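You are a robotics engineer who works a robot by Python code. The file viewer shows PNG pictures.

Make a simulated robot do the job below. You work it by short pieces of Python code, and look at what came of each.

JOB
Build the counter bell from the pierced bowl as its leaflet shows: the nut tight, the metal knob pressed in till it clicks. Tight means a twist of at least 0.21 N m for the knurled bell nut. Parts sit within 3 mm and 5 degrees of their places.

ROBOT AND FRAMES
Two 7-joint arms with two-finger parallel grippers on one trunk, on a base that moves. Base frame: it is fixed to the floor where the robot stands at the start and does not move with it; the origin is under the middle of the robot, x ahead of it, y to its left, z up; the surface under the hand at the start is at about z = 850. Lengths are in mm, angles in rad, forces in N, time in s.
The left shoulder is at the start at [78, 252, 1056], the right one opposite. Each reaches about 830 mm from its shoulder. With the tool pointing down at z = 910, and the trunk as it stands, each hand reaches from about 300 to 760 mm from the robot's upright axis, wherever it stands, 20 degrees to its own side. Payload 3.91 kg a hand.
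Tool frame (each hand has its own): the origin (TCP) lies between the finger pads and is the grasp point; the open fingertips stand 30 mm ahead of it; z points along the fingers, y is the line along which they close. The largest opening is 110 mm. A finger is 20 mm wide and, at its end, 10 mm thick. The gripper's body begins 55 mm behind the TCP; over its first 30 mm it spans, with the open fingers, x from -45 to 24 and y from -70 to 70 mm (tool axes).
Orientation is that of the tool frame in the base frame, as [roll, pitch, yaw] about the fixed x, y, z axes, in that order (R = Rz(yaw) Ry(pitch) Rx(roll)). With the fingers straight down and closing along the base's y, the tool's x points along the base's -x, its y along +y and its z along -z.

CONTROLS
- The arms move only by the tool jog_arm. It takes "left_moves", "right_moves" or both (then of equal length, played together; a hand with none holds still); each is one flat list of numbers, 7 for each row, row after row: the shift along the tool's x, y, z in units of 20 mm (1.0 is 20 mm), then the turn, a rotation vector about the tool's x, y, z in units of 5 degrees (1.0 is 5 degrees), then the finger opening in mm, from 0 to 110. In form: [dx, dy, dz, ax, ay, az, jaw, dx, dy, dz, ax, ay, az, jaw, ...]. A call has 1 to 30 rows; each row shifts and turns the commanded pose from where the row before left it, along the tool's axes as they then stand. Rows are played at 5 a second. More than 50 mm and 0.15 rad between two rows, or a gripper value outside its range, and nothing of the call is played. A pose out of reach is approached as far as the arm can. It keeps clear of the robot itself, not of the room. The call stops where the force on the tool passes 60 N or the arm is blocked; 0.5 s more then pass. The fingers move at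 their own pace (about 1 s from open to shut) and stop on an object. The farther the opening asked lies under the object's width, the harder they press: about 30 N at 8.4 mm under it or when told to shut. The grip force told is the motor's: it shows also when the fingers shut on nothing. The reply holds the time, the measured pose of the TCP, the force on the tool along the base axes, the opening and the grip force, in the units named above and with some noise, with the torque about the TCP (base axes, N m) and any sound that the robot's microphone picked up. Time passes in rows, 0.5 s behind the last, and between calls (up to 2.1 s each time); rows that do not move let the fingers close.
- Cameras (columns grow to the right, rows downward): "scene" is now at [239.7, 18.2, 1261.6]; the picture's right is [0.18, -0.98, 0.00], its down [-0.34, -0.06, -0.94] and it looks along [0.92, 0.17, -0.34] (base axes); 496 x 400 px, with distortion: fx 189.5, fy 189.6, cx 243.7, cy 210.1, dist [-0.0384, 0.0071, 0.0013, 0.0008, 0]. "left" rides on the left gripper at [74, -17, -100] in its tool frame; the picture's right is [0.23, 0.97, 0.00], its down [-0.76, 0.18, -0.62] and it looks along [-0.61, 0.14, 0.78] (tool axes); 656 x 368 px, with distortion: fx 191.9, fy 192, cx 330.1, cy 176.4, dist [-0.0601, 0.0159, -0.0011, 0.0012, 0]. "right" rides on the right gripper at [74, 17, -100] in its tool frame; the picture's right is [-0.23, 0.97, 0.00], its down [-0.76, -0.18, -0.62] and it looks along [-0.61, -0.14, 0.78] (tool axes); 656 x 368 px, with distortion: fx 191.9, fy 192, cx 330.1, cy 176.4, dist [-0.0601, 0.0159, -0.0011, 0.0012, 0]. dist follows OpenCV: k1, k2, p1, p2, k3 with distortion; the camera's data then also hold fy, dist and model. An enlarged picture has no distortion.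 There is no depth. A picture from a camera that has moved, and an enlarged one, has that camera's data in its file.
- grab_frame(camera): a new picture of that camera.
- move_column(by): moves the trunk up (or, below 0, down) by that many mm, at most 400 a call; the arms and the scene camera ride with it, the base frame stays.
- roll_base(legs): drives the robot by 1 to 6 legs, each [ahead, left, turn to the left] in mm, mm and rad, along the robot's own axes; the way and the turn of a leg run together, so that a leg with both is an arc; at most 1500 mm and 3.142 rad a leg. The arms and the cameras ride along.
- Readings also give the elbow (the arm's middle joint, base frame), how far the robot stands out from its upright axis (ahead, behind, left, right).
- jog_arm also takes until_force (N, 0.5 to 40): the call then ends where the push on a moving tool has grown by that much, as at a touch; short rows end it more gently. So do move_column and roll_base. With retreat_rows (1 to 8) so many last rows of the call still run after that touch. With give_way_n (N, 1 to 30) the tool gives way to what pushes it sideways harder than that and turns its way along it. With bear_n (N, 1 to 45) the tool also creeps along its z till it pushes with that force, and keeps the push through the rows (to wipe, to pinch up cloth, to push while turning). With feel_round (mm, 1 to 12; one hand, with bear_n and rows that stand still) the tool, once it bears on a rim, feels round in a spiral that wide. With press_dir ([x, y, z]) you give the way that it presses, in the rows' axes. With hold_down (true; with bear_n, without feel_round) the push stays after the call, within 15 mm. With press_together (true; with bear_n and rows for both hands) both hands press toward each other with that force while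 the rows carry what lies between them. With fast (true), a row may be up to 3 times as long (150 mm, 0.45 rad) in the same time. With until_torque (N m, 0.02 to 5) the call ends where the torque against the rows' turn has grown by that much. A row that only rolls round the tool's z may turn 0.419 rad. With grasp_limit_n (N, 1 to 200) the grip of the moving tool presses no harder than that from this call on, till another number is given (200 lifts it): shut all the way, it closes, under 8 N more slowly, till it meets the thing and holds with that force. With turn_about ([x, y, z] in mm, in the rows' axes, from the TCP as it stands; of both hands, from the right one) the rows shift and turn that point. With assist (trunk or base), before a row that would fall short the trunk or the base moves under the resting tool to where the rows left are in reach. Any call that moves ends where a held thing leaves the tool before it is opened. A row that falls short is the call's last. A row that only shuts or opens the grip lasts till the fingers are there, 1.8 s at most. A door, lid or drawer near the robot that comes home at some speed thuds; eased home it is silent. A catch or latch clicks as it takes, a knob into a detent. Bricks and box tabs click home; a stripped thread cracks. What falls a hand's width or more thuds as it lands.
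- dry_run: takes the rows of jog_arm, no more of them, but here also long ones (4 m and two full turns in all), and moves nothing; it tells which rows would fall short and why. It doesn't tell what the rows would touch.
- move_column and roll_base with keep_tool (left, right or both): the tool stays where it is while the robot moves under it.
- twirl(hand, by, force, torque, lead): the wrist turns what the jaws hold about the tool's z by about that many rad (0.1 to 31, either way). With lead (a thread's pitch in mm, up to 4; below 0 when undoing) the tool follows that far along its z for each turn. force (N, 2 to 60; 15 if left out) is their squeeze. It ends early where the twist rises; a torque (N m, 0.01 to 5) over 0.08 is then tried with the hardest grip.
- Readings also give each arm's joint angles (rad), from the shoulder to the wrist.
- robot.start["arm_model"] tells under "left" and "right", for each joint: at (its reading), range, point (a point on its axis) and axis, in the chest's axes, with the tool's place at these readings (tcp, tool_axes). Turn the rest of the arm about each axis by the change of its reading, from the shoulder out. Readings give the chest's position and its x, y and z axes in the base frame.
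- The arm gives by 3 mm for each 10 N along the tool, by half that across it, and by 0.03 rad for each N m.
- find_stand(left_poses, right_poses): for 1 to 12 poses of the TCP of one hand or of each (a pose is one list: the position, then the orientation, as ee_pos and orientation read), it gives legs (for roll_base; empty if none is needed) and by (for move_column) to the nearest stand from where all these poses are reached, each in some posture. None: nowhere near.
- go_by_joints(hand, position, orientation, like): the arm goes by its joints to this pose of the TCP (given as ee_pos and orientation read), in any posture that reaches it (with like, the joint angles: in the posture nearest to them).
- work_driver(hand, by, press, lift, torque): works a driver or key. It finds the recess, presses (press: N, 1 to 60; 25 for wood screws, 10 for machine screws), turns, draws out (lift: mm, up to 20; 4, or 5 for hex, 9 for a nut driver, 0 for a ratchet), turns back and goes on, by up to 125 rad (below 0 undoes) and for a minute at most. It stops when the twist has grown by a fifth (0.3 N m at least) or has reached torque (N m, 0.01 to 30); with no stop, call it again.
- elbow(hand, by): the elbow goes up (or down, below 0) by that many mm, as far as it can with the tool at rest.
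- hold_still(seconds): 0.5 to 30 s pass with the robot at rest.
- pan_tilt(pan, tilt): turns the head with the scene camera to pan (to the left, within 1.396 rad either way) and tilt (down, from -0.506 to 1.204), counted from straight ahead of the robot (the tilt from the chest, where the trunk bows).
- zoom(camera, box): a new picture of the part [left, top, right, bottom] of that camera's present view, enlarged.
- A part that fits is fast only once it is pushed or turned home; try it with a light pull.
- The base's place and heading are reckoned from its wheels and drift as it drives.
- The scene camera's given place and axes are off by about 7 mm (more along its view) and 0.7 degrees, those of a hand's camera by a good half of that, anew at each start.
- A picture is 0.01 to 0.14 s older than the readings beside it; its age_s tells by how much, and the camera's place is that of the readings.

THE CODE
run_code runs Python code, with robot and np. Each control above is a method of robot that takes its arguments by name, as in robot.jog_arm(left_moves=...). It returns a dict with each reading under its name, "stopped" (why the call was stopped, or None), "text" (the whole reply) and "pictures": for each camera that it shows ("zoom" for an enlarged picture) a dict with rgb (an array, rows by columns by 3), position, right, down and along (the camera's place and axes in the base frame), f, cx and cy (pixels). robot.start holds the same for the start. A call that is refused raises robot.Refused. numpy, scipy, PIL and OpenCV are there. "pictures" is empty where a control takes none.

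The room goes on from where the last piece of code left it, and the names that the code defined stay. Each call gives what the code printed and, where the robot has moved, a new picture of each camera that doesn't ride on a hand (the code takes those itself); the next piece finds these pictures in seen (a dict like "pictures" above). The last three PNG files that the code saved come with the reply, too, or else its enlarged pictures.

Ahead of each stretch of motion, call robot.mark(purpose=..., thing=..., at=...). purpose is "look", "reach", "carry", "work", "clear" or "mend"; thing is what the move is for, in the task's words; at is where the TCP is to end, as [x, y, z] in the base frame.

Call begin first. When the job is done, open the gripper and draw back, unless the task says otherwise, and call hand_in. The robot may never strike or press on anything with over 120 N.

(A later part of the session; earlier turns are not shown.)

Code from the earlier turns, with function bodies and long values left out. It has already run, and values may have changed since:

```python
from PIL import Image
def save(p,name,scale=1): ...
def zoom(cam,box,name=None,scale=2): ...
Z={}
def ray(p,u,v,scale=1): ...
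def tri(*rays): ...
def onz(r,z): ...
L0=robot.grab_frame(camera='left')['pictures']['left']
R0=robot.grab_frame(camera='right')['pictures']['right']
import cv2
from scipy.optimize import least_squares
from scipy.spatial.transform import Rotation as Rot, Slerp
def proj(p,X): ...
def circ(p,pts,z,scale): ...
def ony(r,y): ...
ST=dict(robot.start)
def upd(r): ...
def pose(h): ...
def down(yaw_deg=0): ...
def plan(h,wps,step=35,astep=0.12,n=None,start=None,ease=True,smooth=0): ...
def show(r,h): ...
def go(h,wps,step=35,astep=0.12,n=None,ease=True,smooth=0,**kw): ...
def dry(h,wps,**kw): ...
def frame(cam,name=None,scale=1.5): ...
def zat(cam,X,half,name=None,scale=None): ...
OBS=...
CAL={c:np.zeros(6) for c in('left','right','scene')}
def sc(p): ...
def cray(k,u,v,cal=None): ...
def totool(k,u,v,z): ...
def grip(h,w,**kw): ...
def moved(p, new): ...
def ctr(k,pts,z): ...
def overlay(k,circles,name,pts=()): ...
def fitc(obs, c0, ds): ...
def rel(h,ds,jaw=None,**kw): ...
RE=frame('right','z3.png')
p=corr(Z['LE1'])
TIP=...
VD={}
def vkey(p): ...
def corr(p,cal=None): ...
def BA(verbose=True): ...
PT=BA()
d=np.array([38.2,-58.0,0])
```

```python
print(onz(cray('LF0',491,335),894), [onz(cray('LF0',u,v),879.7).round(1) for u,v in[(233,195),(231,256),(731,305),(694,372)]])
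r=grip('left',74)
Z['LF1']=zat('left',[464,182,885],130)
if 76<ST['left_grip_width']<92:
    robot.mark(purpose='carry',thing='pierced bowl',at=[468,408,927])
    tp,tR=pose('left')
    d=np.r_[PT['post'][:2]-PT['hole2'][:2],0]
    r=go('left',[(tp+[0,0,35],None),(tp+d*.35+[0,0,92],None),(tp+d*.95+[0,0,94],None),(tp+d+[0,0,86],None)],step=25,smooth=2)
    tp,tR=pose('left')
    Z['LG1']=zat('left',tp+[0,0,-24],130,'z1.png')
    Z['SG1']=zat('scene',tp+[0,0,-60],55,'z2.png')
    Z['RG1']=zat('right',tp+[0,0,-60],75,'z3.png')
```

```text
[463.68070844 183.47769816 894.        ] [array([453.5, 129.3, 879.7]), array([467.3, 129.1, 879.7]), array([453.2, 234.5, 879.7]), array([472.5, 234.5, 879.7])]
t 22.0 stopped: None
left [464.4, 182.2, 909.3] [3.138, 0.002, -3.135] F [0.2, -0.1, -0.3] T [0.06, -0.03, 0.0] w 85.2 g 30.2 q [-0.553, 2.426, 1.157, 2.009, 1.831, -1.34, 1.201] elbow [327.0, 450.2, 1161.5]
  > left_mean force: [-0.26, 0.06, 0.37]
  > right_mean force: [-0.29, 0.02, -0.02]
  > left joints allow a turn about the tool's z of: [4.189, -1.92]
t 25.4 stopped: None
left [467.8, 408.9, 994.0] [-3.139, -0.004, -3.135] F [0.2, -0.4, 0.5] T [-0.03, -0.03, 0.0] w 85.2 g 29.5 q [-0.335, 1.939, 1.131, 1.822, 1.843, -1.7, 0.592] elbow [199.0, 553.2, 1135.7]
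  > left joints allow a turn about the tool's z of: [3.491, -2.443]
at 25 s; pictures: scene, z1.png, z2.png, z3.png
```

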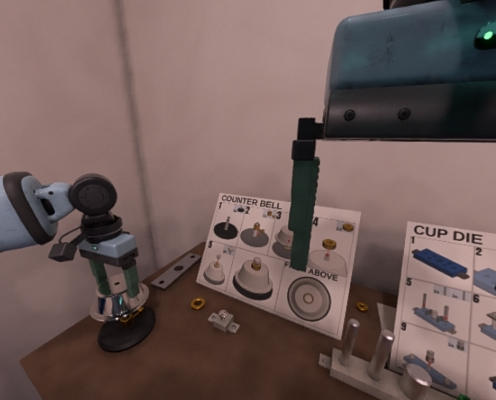

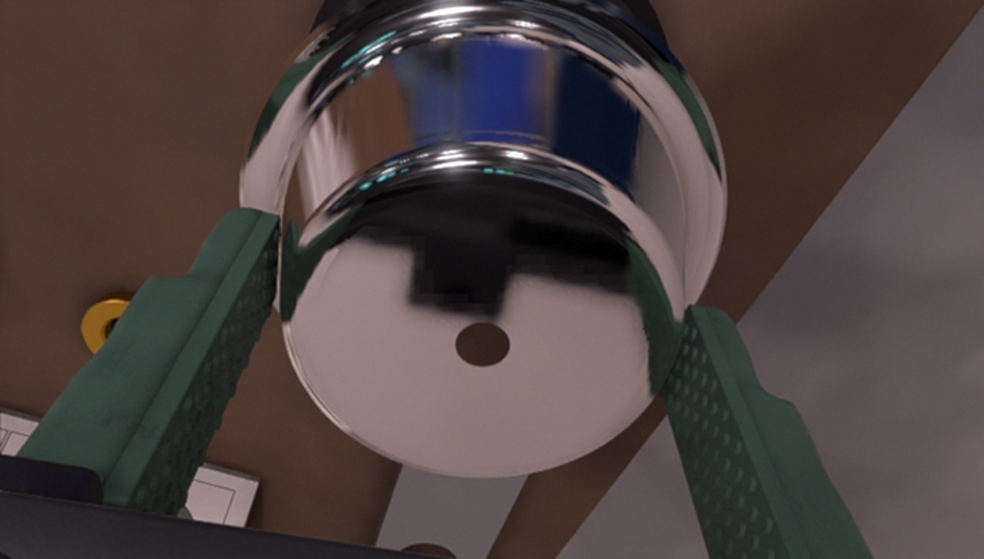

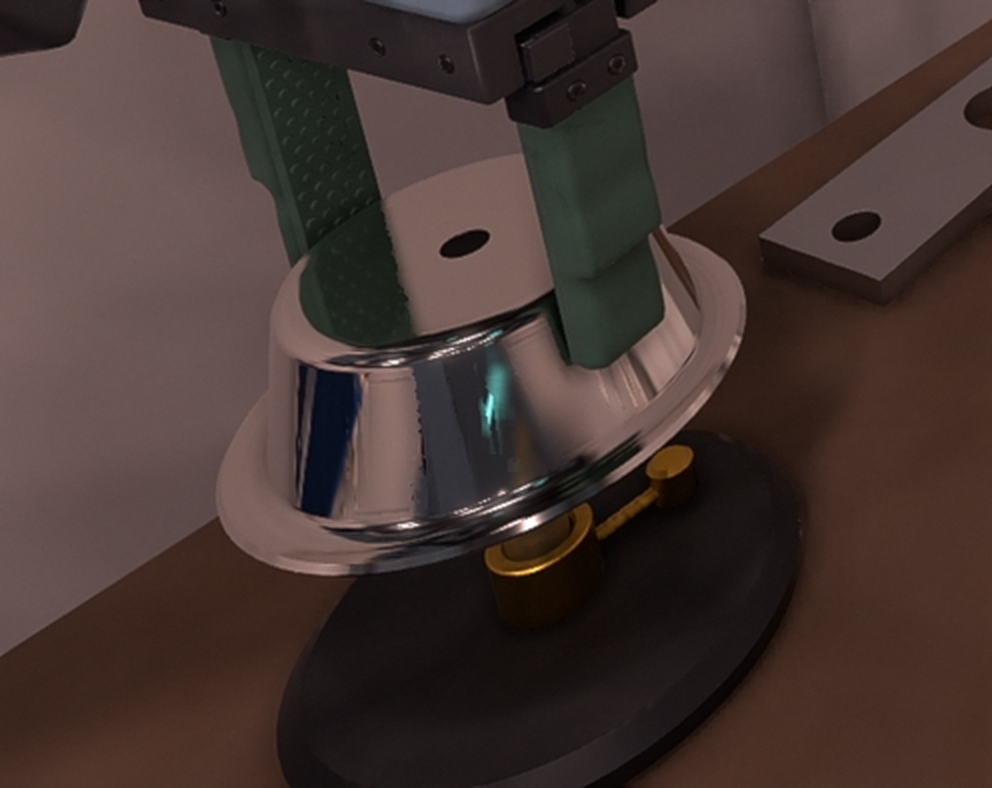

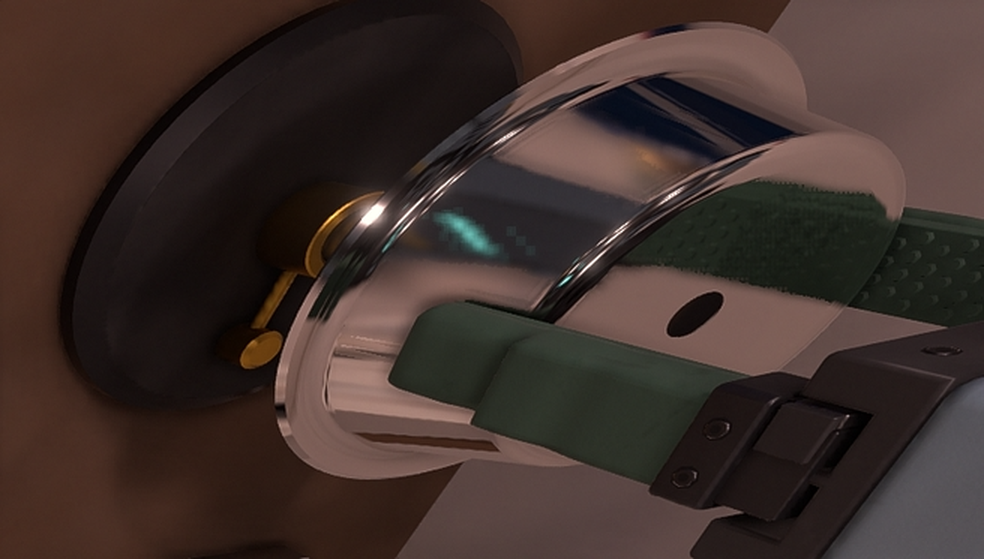

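```python
h,res=tri(cray('LG1',482,344),cray('SG1',465,243),cray('RG1',695,314));print(h,res)
print('sleeve top',circ(corr(Z['SG1']),[(485,560),(510,578),(550,568),(594,522)],880.5,2))
print('post by LD2',onz(cray('LD2',476,523),925.4))
d=np.r_[PT['post'][:2]-h[:2],0];print(d)
dz=h[2]-929.5
r=rel('left',[d*.5+[0,0,-dz*.2],d*.5+[0,0,-dz*.3],[0,0,-dz*.25],[0,0,-dz*.15],[0,0,-dz*.1]])
Z['LH1']=zat('left',[468,408,929],55,'z1.png')
Z['SH1']=zat('scene',[468,408,929],40,'z2.png')
Z['RH1']=zat('right',[468,408,929],50,'z3.png')
```

```text
[470.1 408.9 977.6] [0.9, 0.4, 0.8]
sleeve top (array([469. , 407.9,  25.8]), 0.02)
post by LD2 [469.403687   409.44086447 925.4       ]
[-1.81416946 -0.95654554  0.        ]
t 26.8 stopped: None
left [467.1, 408.0, 944.9] [-3.141, -0.006, -3.135] F [-0.1, -0.7, -0.1] T [-0.02, 0.0, -0.03] w 85.2 g 30.0 q [-0.415, 1.906, 1.107, 1.878, 1.778, -1.607, 0.609] elbow [198.5, 554.9, 1119.2]
  > left joints allow a turn about the tool's z of: [3.491, -2.443]
at 27 s; pictures: scene, z1.png, z2.png, z3.png
```

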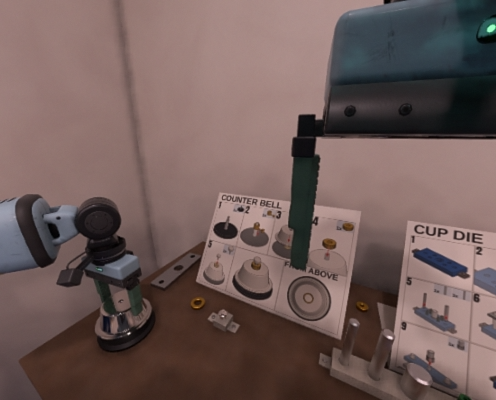

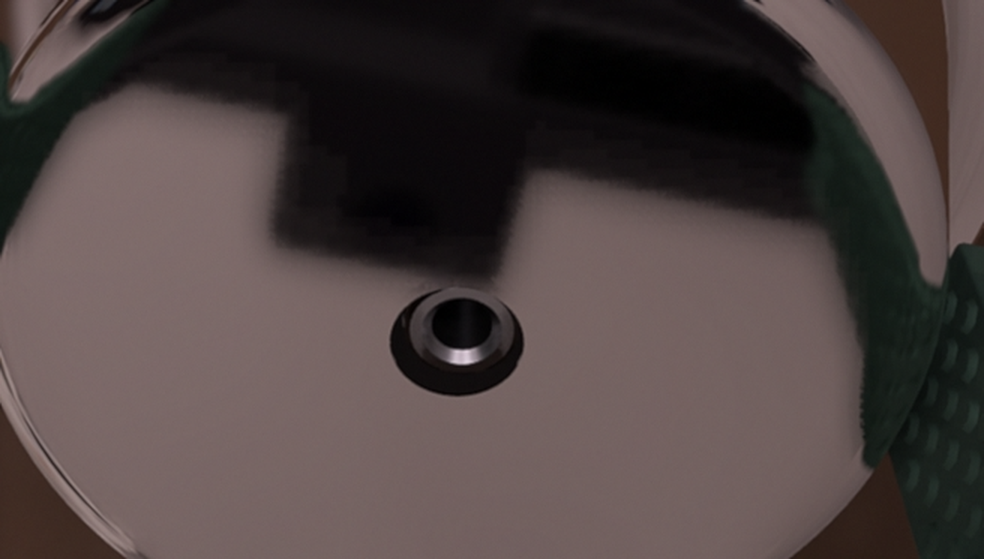

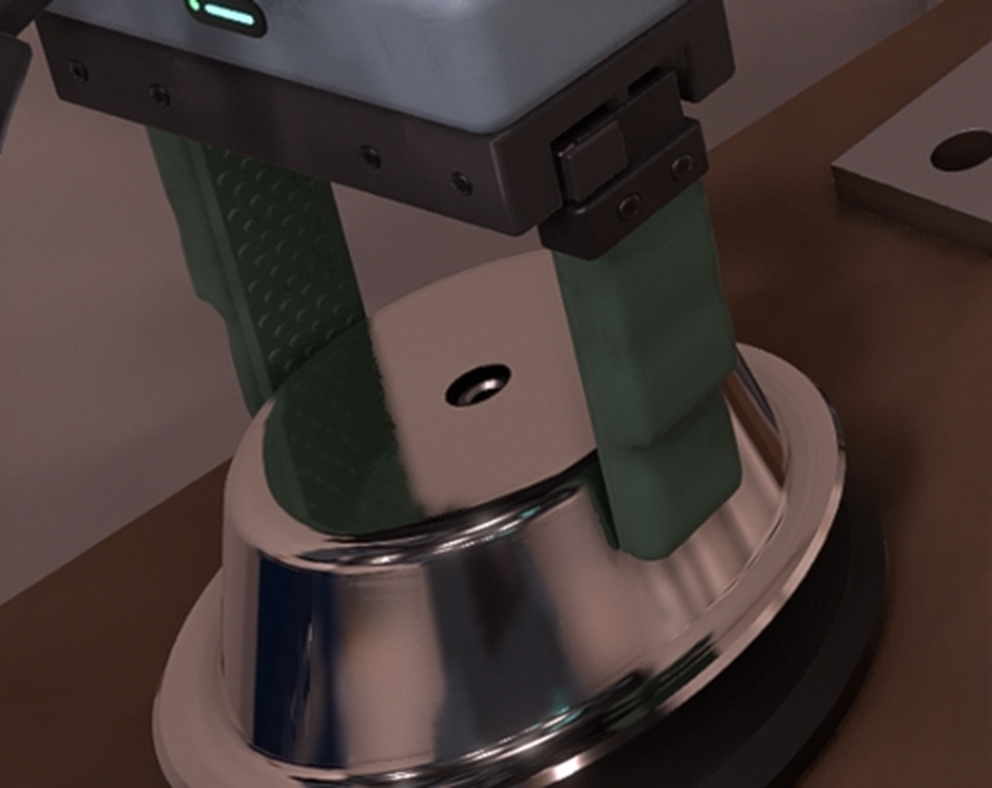

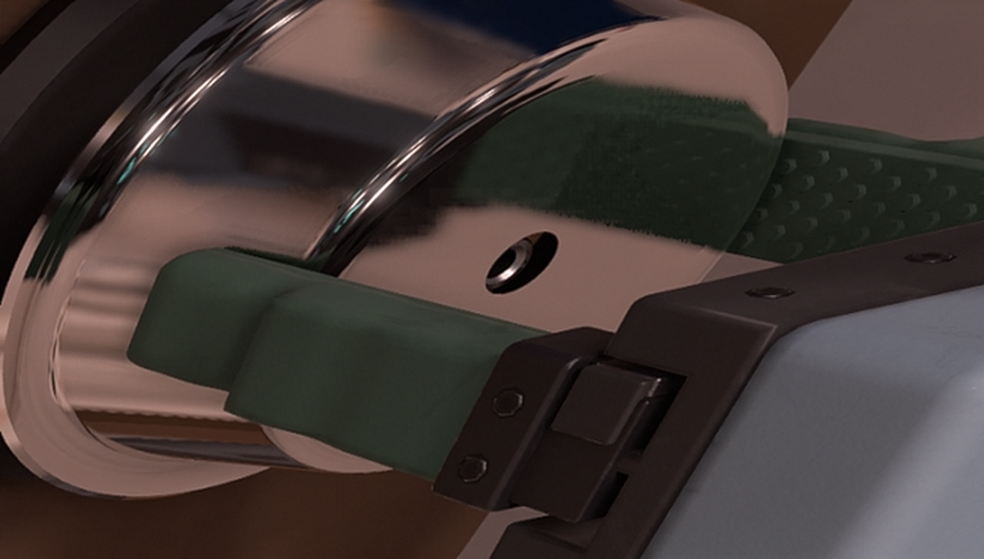

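```python
h,res=tri(cray('LH1',457,342),cray('SH1',477,385),cray('RH1',522,263));print(h,res)
q,res=tri(cray('LH1',462,324),cray('SH1',480,396),cray('RH1',505,259));print(q,res)
d=q-h;d[2]=0;print(d)
assert np.linalg.norm(d)<2
r=rel('left',[d,[0,0,-2],[0,0,-3]]+[[0,0,-4]]*2+[[0,0,-2]]*4,until_force=5)
Z['LH2']=zat('left',[468,408,912],130,'z1.png')
Z['SH2']=zat('scene',[468,408,895],50,'z2.png')
```

```text
[467.  406.7 930.2] [0.1, 0.4, 0.4]
[467.2 407.1 926.9] [0.1, 0.5, 0.5]
[0.2 0.4 0. ]
t 29.3 stopped: stopped in row 9 (left hand): the force on the tool changed by as much as was asked; the commanded pose now lies on the row's line, as far along as the tool got
left [467.2, 407.6, 927.0] [-3.141, -0.004, -3.135] F [-0.3, 0.4, -0.4] T [0.01, -0.03, 0.01] w 84.9 g 29.8 q [-0.436, 1.902, 1.082, 1.888, 1.756, -1.566, 0.611] elbow [199.0, 557.8, 1113.4]
  > left joints allow a turn about the tool's z of: [3.491, -2.443]
  > stopped in row 9 (left hand): the force on the tool changed by as much as was asked; the commanded pose now lies on the row's line, as far along as the tool got
at 29 s; pictures: scene, z1.png, z2.png
```

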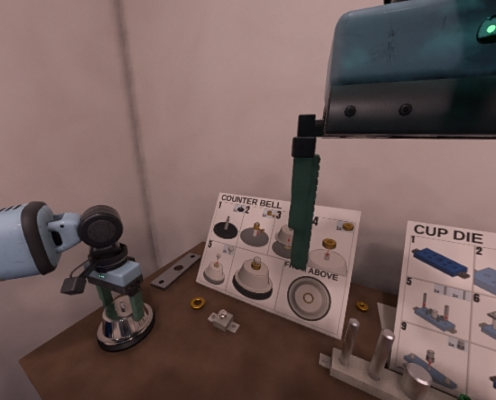

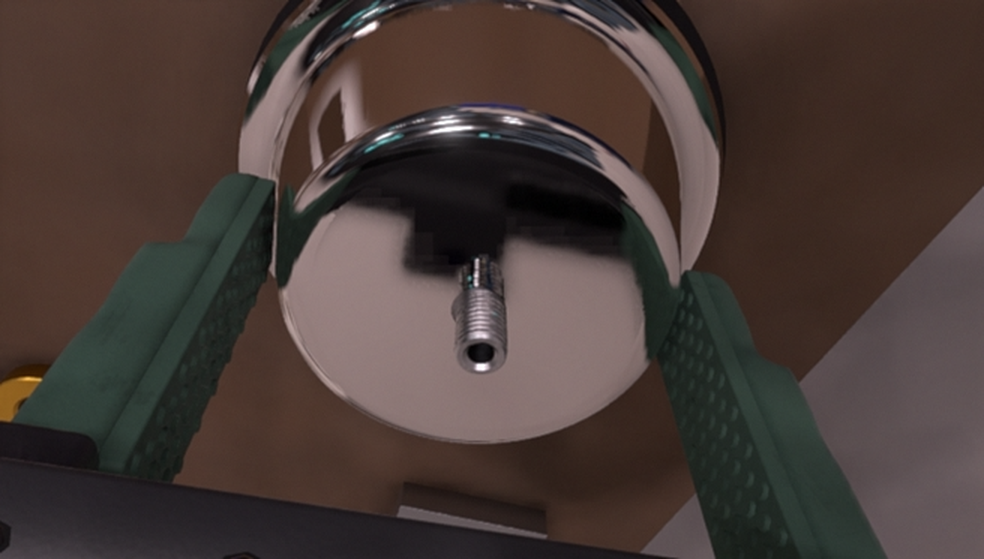

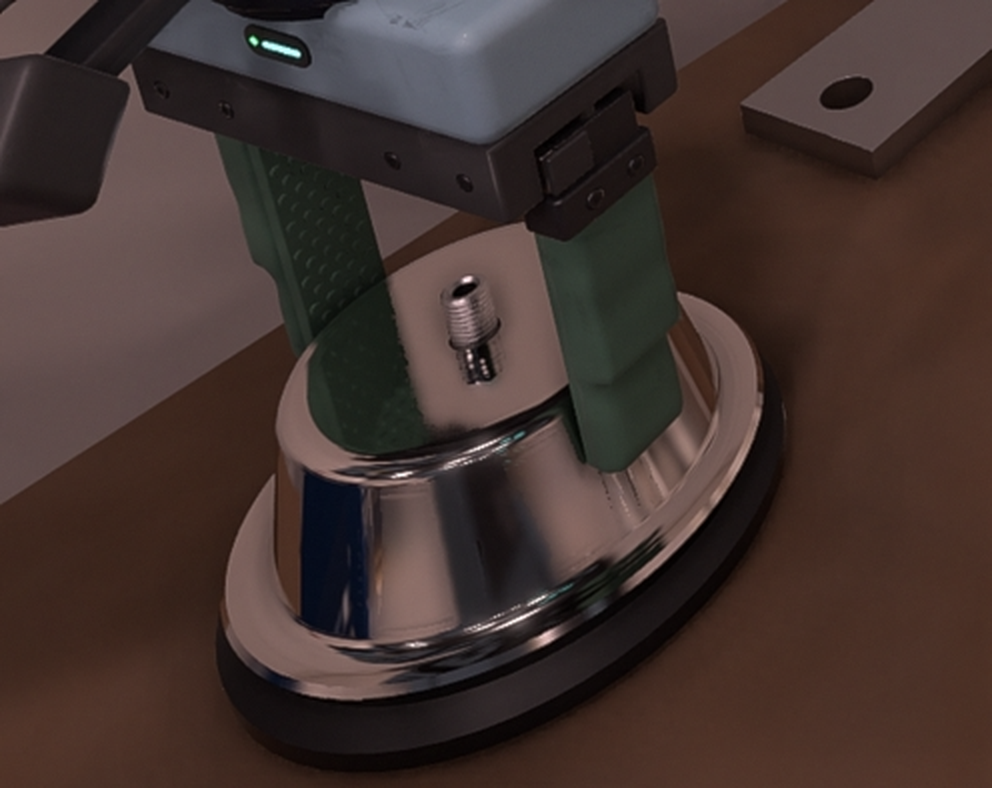

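```python
tp,tR=pose('left');TL=(tp,tR)
Z['SI1']=zat('scene',tp+[-30,20,120],95,'z1.png')
Z['RI1']=zat('right',tp+[-30,0,110],120,'z2.png')
Z['SI2']=zoom('scene',[120,180,260,300],'z3.png');Z['SI2']['cam']='scene'
```

```text
at 29 s; pictures: z1.png, z2.png, z3.png
```

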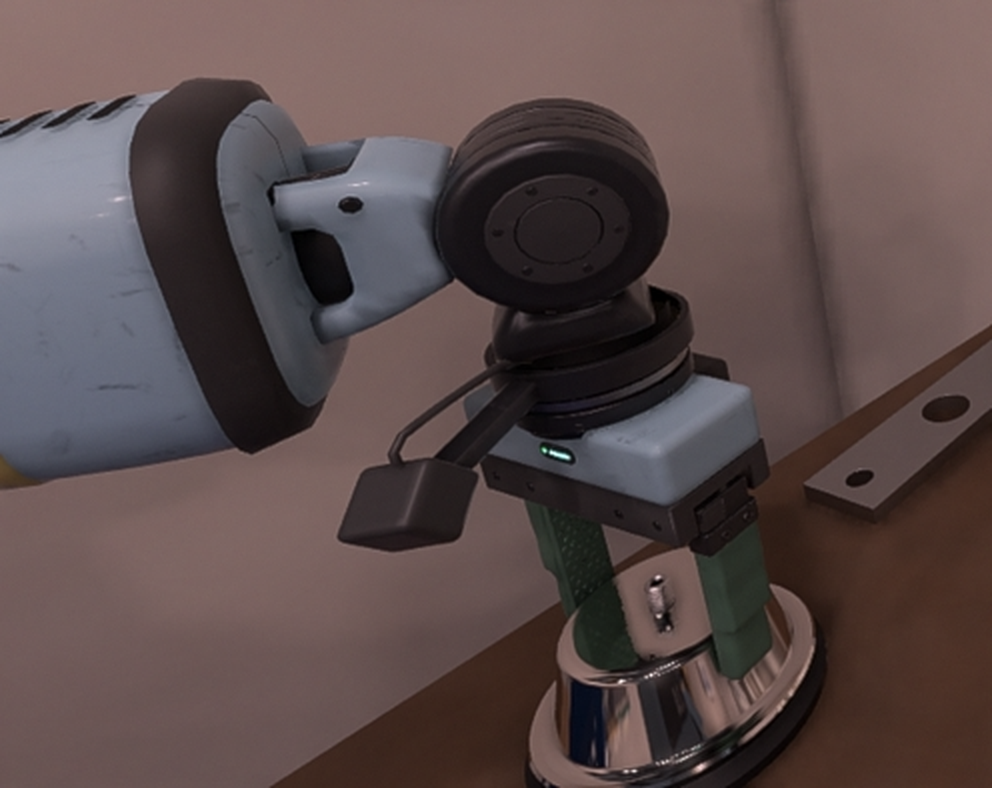

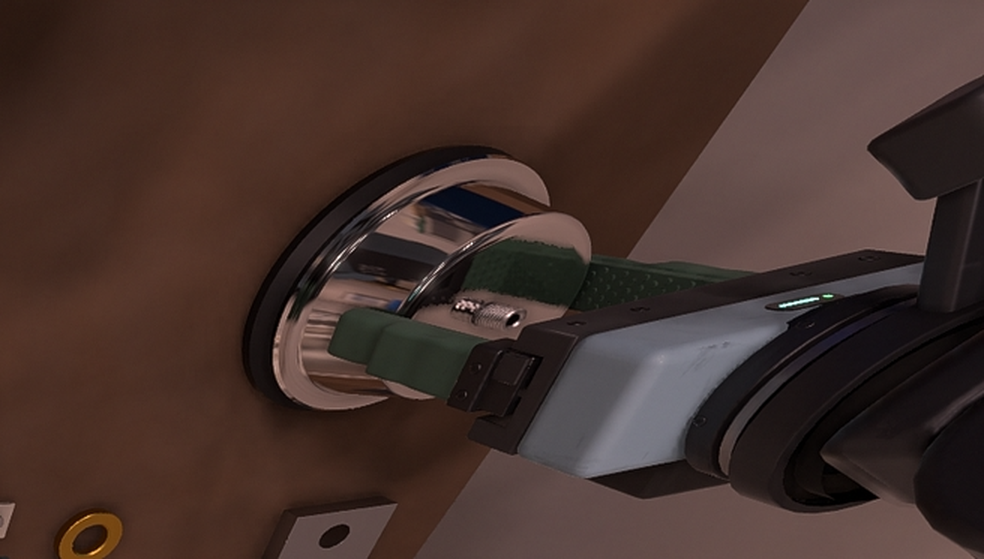

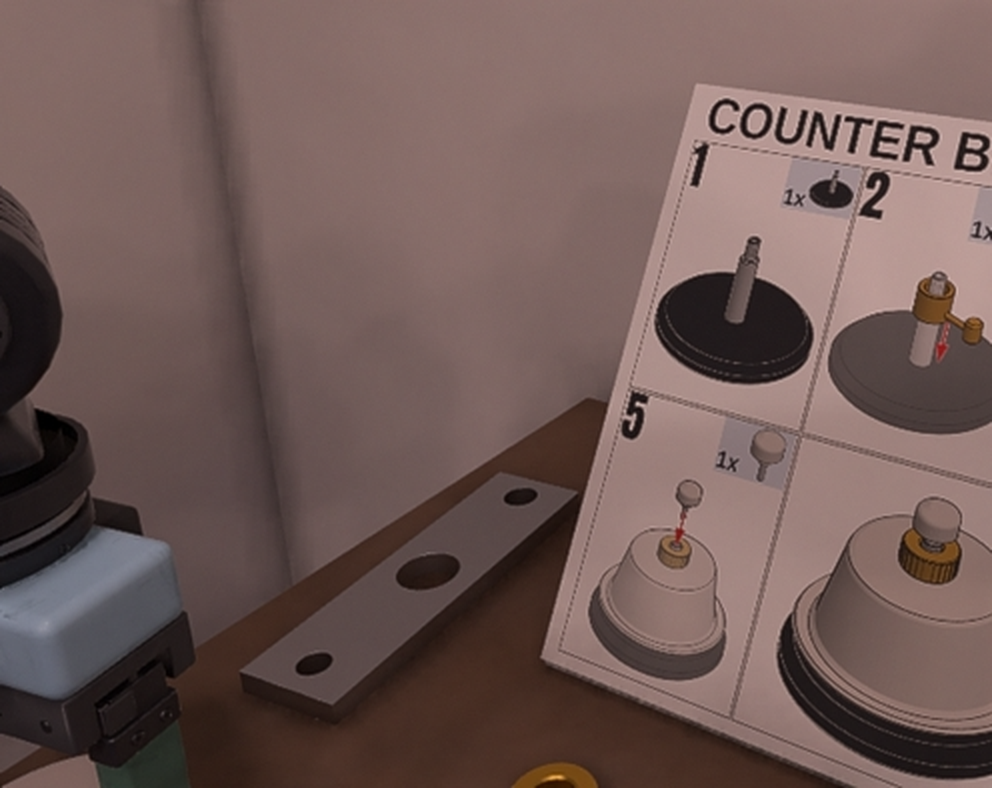

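```python
AM=robot.start['arm_model']
def chest(st=None):
    st=st or ST
    A=np.array(st['chest axes']).T
    return np.array(st['chest position'],float),Rot.from_matrix(A)
def fk(h,q,ch=None):
    m=AM[h];cp,cR=ch or chest()
    R=np.eye(3);t=np.zeros(3);pts=[];axs=[];C=cR.as_matrix()
    for i in range(7):
        p=np.array(m['point'][i]);a=np.array(m['axis'][i]);a=a/np.linalg.norm(a)
        pts.append(C@(R@p+t)+cp);axs.append(C@R@a)
        Ri=cv2.Rodrigues(a*(q[i]-m['at'][i]))[0]
        t=t+R@(p-Ri@p);R=R@Ri
    tcp=C@(R@np.array(m['tcp'])+t)+cp;TR=C@R@np.array(m['tool_axes']).T
    return tcp,TR,np.array(pts),np.array(axs)
tcp,TR,pts,axs=fk('left',ST['left_joint angles']);print(tcp.round(1),TR.round(3),pts.round(),axs.round(2))
def cyl(c,a,r,l0,l1,n=40,m=2):
    a=np.array(a,float);a/=np.linalg.norm(a);e=np.cross(a,[0.3,0.5,0.81]);e/=np.linalg.norm(e);f=np.cross(a,e);t=np.linspace(0,2*np.pi,n,endpoint=False)
    return np.vstack([c+a*l+r*(np.outer(np.cos(t),e)+np.outer(np.sin(t),f)) for l in np.linspace(l0,l1,m)])
def boxe(lo,hi,n=8):
    out=[]
    for ax in range(3):
        o=[i for i in range(3) if i!=ax]
        for a in(lo[o[0]],hi[o[0]]):
            for b in(lo[o[1]],hi[o[1]]):
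                for s in np.linspace(lo[ax],hi[ax],n):
                    p=np.zeros(3);p[ax]=s;p[o[0]]=a;p[o[1]]=b;out.append(p)
    return np.array(out)
CAMM={'left':(np.array([74,-17,-100.]),np.array([[0.23,0.97,0],[-0.76,0.18,-0.62],[-0.61,0.14,0.78]]).T),'right':(np.array([74,17,-100.]),np.array([[-0.23,0.97,0],[-0.76,-0.18,-0.62],[-0.61,-0.14,0.78]]).T)}
def ovp(k,P,name):
    p=corr(Z[k]);s=sc(p);im=cv2.resize(p['rgb'].astype(np.uint8),None,fx=s,fy=s,interpolation=cv2.INTER_CUBIC)
    im=np.clip(255*(im/255.)**0.7,0,255).astype(np.uint8)
    for u,v in (proj(p,P)+.5)*s-.5:
        if abs(u)<5000 and abs(v)<5000: cv2.circle(im,(int(round(u)),int(round(v))),1,(0,255,0),-1)
    Image.fromarray(im).save(name)
tp,tR=TL;W=tp+tR.apply([0,0,-190])
P=np.vstack([cyl(W,axs[5],36,-30,30),cyl(tp,tR.apply([0,0,-1]),36,108,135),cyl(W,axs[4],55,85,180),tp+tR.apply(boxe([-24,-55,-106],[24,55,-58])),
  tp+tR.apply(CAMM['left'][0]+boxe([-20,-16,-26],[20,16,0])@CAMM['left'][1].T)])
ovp('SI1',P,'z1.png');Z['RI2']=zat('right',tp+[-30,0,150],135);ovp('RI2',P,'z2.png')
ang=np.radians(-8.75);U=np.array([np.cos(ang),np.sin(ang),0]);V=np.array([-np.sin(ang),np.cos(ang),0]);TB=np.array([U,V,[0,0,1]])
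for n in('nut','bellTR','bellBR','dieTL','diefoot','pin1','pin2','post','knob'): print(n,(TB@PT[n]).round(1))
print('wall',[ (TB@onz(ray(corr(R0),u,v,1.5),0)).round() for u,v in[(5,219),(100,214),(190,209)]])
print('rib',(TB@onz(cray('L4',341,360),852)).round(),'foot front',(TB@onz(cray('L4',466,52),852)).round())
print('die BL',(TB@onz(cray('R5',421,178),853)).round(1),'bell BL',(TB@onz(cray('SI2',541,657),854)).round(),'plate',(TB@onz(cray('SI2',334,702),858)).round(),(TB@onz(cray('SI2',578,489),858)).round())
print('front edge',(TB@onz(ray(corr(L0),645,133,1.5),850)).round(),(TB@onz(ray(corr(R0),38,31,1.5),850)).round())
```

```text
[467.7 408.5 928.9] [[-1.    -0.007 -0.003]
 [-0.007  1.    -0.002]
 [ 0.003 -0.002 -1.   ]] [[  79.  183. 1056.]
 [  79.  253. 1056.]
 [ 106.  347. 1073.]
 [ 199.  559. 1116.]
 [ 296.  527. 1120.]
 [ 468.  409. 1119.]
 [ 468.  409. 1064.]] [[ 0.   -1.    0.  ]
 [ 0.54  0.   -0.84]
 [-0.27 -0.95 -0.17]
 [ 0.1   0.15 -0.98]
 [-0.82  0.57  0.01]
 [-0.57 -0.82  0.  ]
 [ 0.    0.    1.  ]]
nut [726.6 -31.2 862.9]
bellTR [ 752.6   17.5 1114.2]
bellBR [603.5  16.5 854.3]
dieTL [ 731.3  -71.4 1113.9]
diefoot [771.4 -72.7 852.4]
pin1 [539.   13.4 977. ]
pin2 [539.4 -36.7 977. ]
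post [400.8 474.4 925.4]
knob [520.3 277.7 881. ]
wall [array([  826., -2636.,     0.]), array([  826., -2143.,     0.]), array([  836., -1626.,     0.])]
rib [ 763. -156.  852.] foot front [582. -70. 852.]
die BL [581.3 -72.1 853. ] bell BL [605. 437. 854.] plate [532. 497. 858.] [728. 515. 858.]
front edge [242. 589. 850.] [ 238. -535.  850.]
at 29 s; pictures: z1.png, z2.png
```

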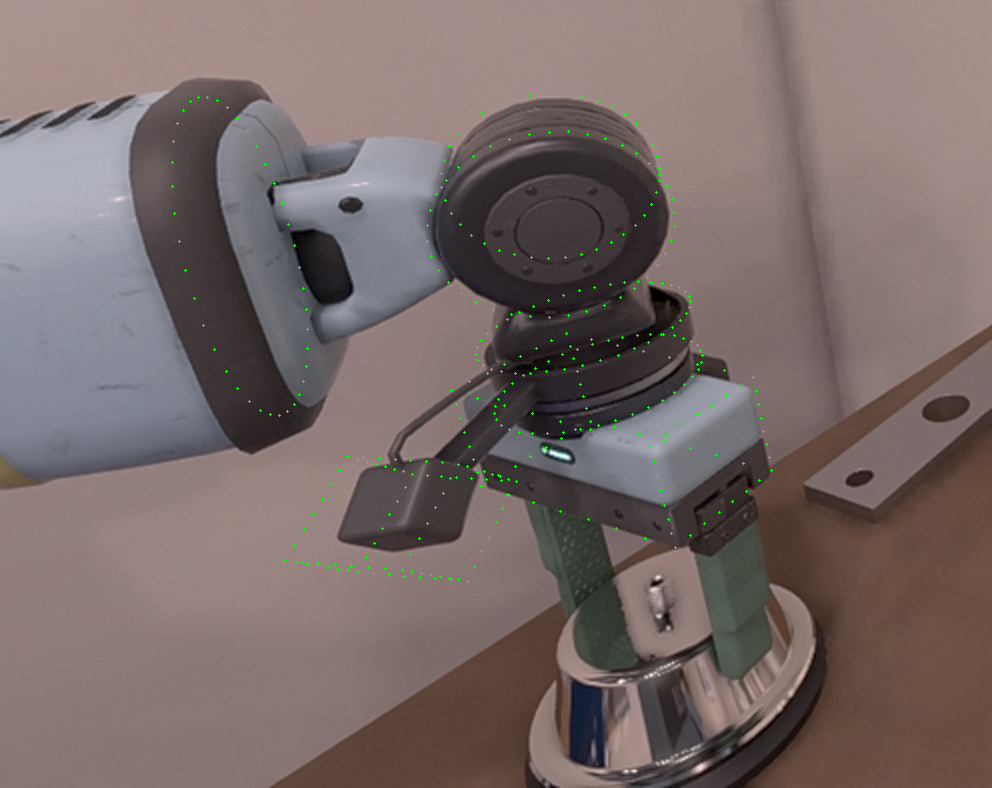

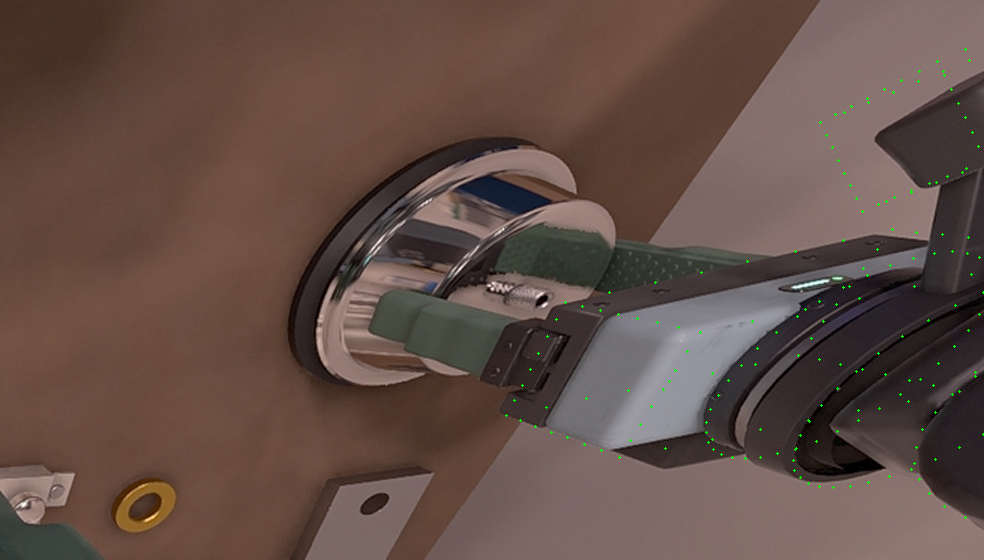

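```python
tp,tR=TL
def tt(a,b):
    x,res=tri(cray('SI1',*a),cray('RI1',*b));return tR.inv().apply(x-tp).round(),res
print('bulge corner',tt((727,361),(640,498)))
print('body corner back top',tt((763,440),(516,455)),'body corner front top',tt((672,507),(580,336)))
print('cam corner',tt((405,524),(984,78)),tt((390,551),(868,148)),tt((459,540),(912,198)))
t2,R2=Z['LH1']['tcp']
for zz in(58,75,100): print(zz,[R2.inv().apply(onz(cray('LH1',u,v),930-15-zz)-t2).round()[:2] for u,v in[(275,243),(497,278),(290,112),(525,168)]])
print('back edge',[(TB@onz(cray(k,u,v),849.5)).round() for k,u,v in[('R4',310,480),('R4',598,464),('S2',315,84),('S2',790,177),('SI2',587,398),('LA4',570,128),('LA4',775,158)]])
print('left wall',[(TB@onz(ray(corr(L0),u,v,1.5),0)).round() for u,v in[(640,124),(708,8)]])
for p,u,v,s in[(Z['SI2'],290,580,2),(Z['SI2'],200,20,2),(R0,800,240,1.5),(R0,970,340,1.5)]:
    o,d=ray(corr(p),u,v,s);o=TB@o;d=TB@d;print([ (o+d*(uu-o[0])/d[0]).round() for uu in(840,880)])
Z['SI3']=zat('scene',tp+[0,0,175],50,'z1.png')
Z['RI3']=zoom('right',[520,40,656,180],'z2.png',1.5);Z['RI3']['cam']='right'
Z['RI4']=zoom('right',[0,110,170,200],'z3.png',1.5);Z['RI4']['cam']='right'
```

```text
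bulge corner (array([-43., -19., -94.]), [0.6, 0.6])
body corner back top (array([-25., -53., -73.]), [0.3, 0.3]) body corner front top (array([ 25., -60., -79.]), [0.2, 0.2])
cam corner (array([  97.,  -53., -130.]), [0.9, 0.9]) (array([ 60.,  39., -56.]), [7.3, 7.3]) (array([ 33.,  68., -40.]), [6.6, 6.6])
58 [array([-42., -17.]), array([-40.,  12.]), array([-23., -18.]), array([-23.,  12.])]
75 [array([-53., -17.]), array([-51.,  15.]), array([-32., -18.]), array([-33.,  14.])]
100 [array([-69., -17.]), array([-67.,  19.]), array([-46., -18.]), array([-47.,  18.])]
back edge [array([ 837., -120.,  850.]), array([836.,   5., 850.]), array([835.,  -3., 850.]), array([ 835., -127.,  850.]), array([834., 595., 850.]), array([ 839., -200.,  850.]), array([ 838., -148.,  850.])]
left wall [array([ 251., 1009.,    0.]), array([-149.,  982.,    0.])]
[array([840., 966., 567.]), array([ 880., 1025.,  521.])]
[array([ 840.,  963., 1085.]), array([ 880., 1021., 1074.])]
[array([840., 953., 592.]), array([ 880., 1019.,  540.])]
[array([840., 967., 964.]), array([ 880., 1035.,  939.])]
at 29 s; pictures: z1.png, z2.png, z3.png
```

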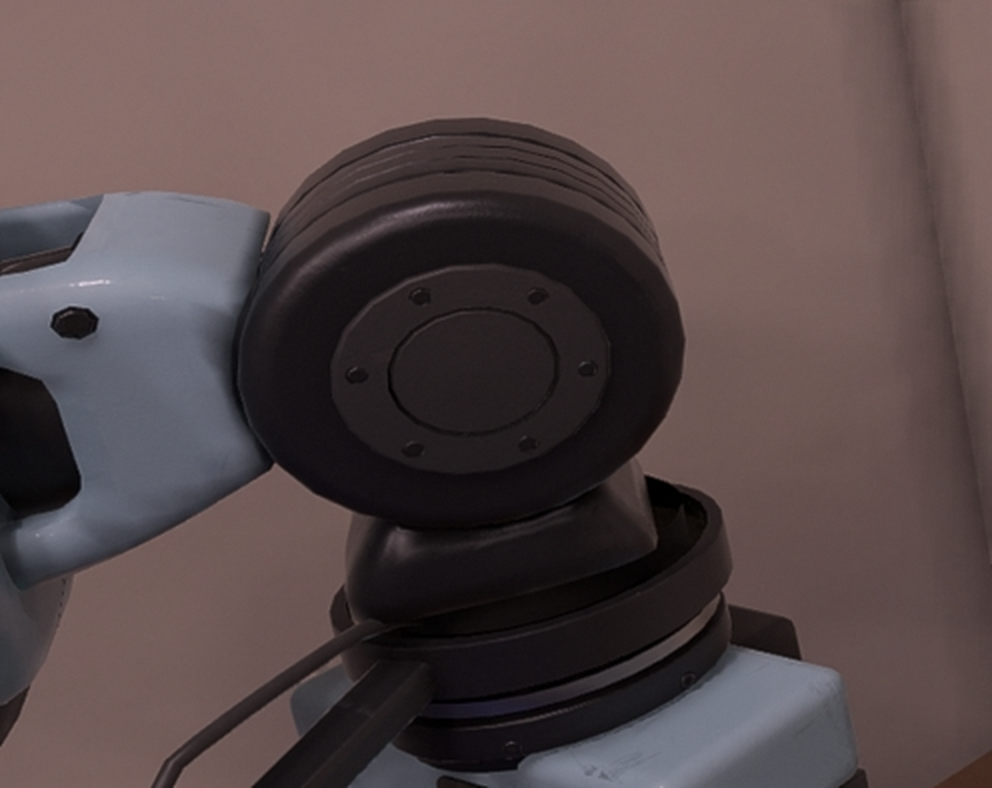

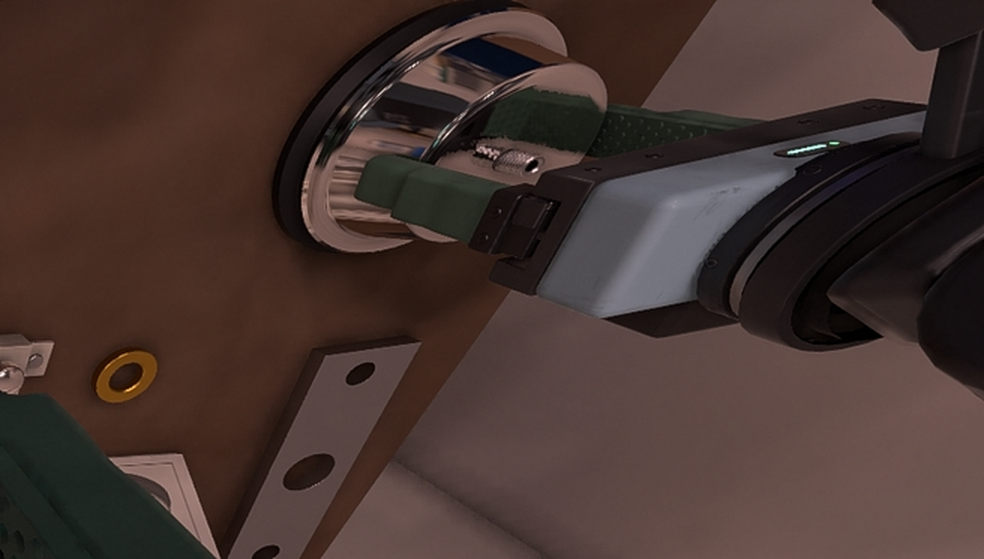

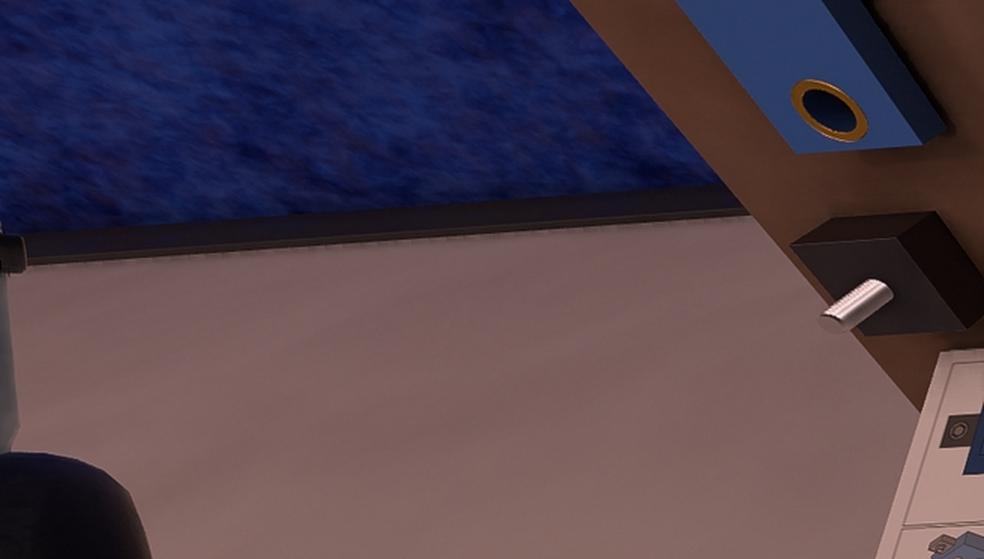

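```python
print('skirting foot',[(TB@onz(cray('RI4',u,v),0)).round() for u,v in[(60,232),(300,214),(500,200),(718,183)]])
for zz in(80,100): print('skirting top',[(TB@onz(cray('RI4',u,v),zz)).round() for u,v in[(60,262),(400,239),(745,216)]])
o,d=cray('SI3',474,371);W=tp+tR.apply([0,0,-190]);print('disc face',tri((o,d),(W,axs[5]))[0]-W,tri((o,d),(W,axs[5]))[1])
print('cam',tt((391,551),(868,148)),tt((400,522),(984,78)))
P=np.vstack([cyl(W,axs[5],35,-21,21),cyl(W,axs[5],21,-27,27),tp+tR.apply(CAMM['left'][0]+boxe([-14,-12,-28],[14,12,-3])@CAMM['left'][1].T),cyl(W,axs[4],62,85,180)])
ovp('SI1',P,'z1.png');ovp('RI2',P,'z2.png')
Z['RE']=RE;RE['cam']='right';t3,R3=Z['LE1']['tcp']
ovp('RE',t3+R3.apply(CAMM['left'][0]+boxe([-14,-12,-28],[14,12,-3],3)@CAMM['left'][1].T),'z3.png')
Image.open('z3.png').crop((660,0,984,260)).resize((972,780),Image.LANCZOS).save('z3.png')
```

```text
skirting foot [array([  832., -2578.,     0.]), array([  832., -2219.,     0.]), array([  833., -1928.,     0.]), array([  832., -1614.,     0.])]
skirting top [array([  840., -2470.,    80.]), array([  843., -1989.,    80.]), array([  846., -1515.,    80.])]
skirting top [array([  831., -2430.,   100.]), array([  834., -1956.,   100.]), array([  837., -1489.,   100.])]
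disc face [-20.05923897 -29.21761209   0.10155337] [0.1, 0.1]
cam (array([ 60.,  39., -56.]), [7.2, 7.2]) (array([  97.,  -52., -130.]), [1.6, 1.6])
at 29 s; pictures: z1.png, z2.png, z3.png
```

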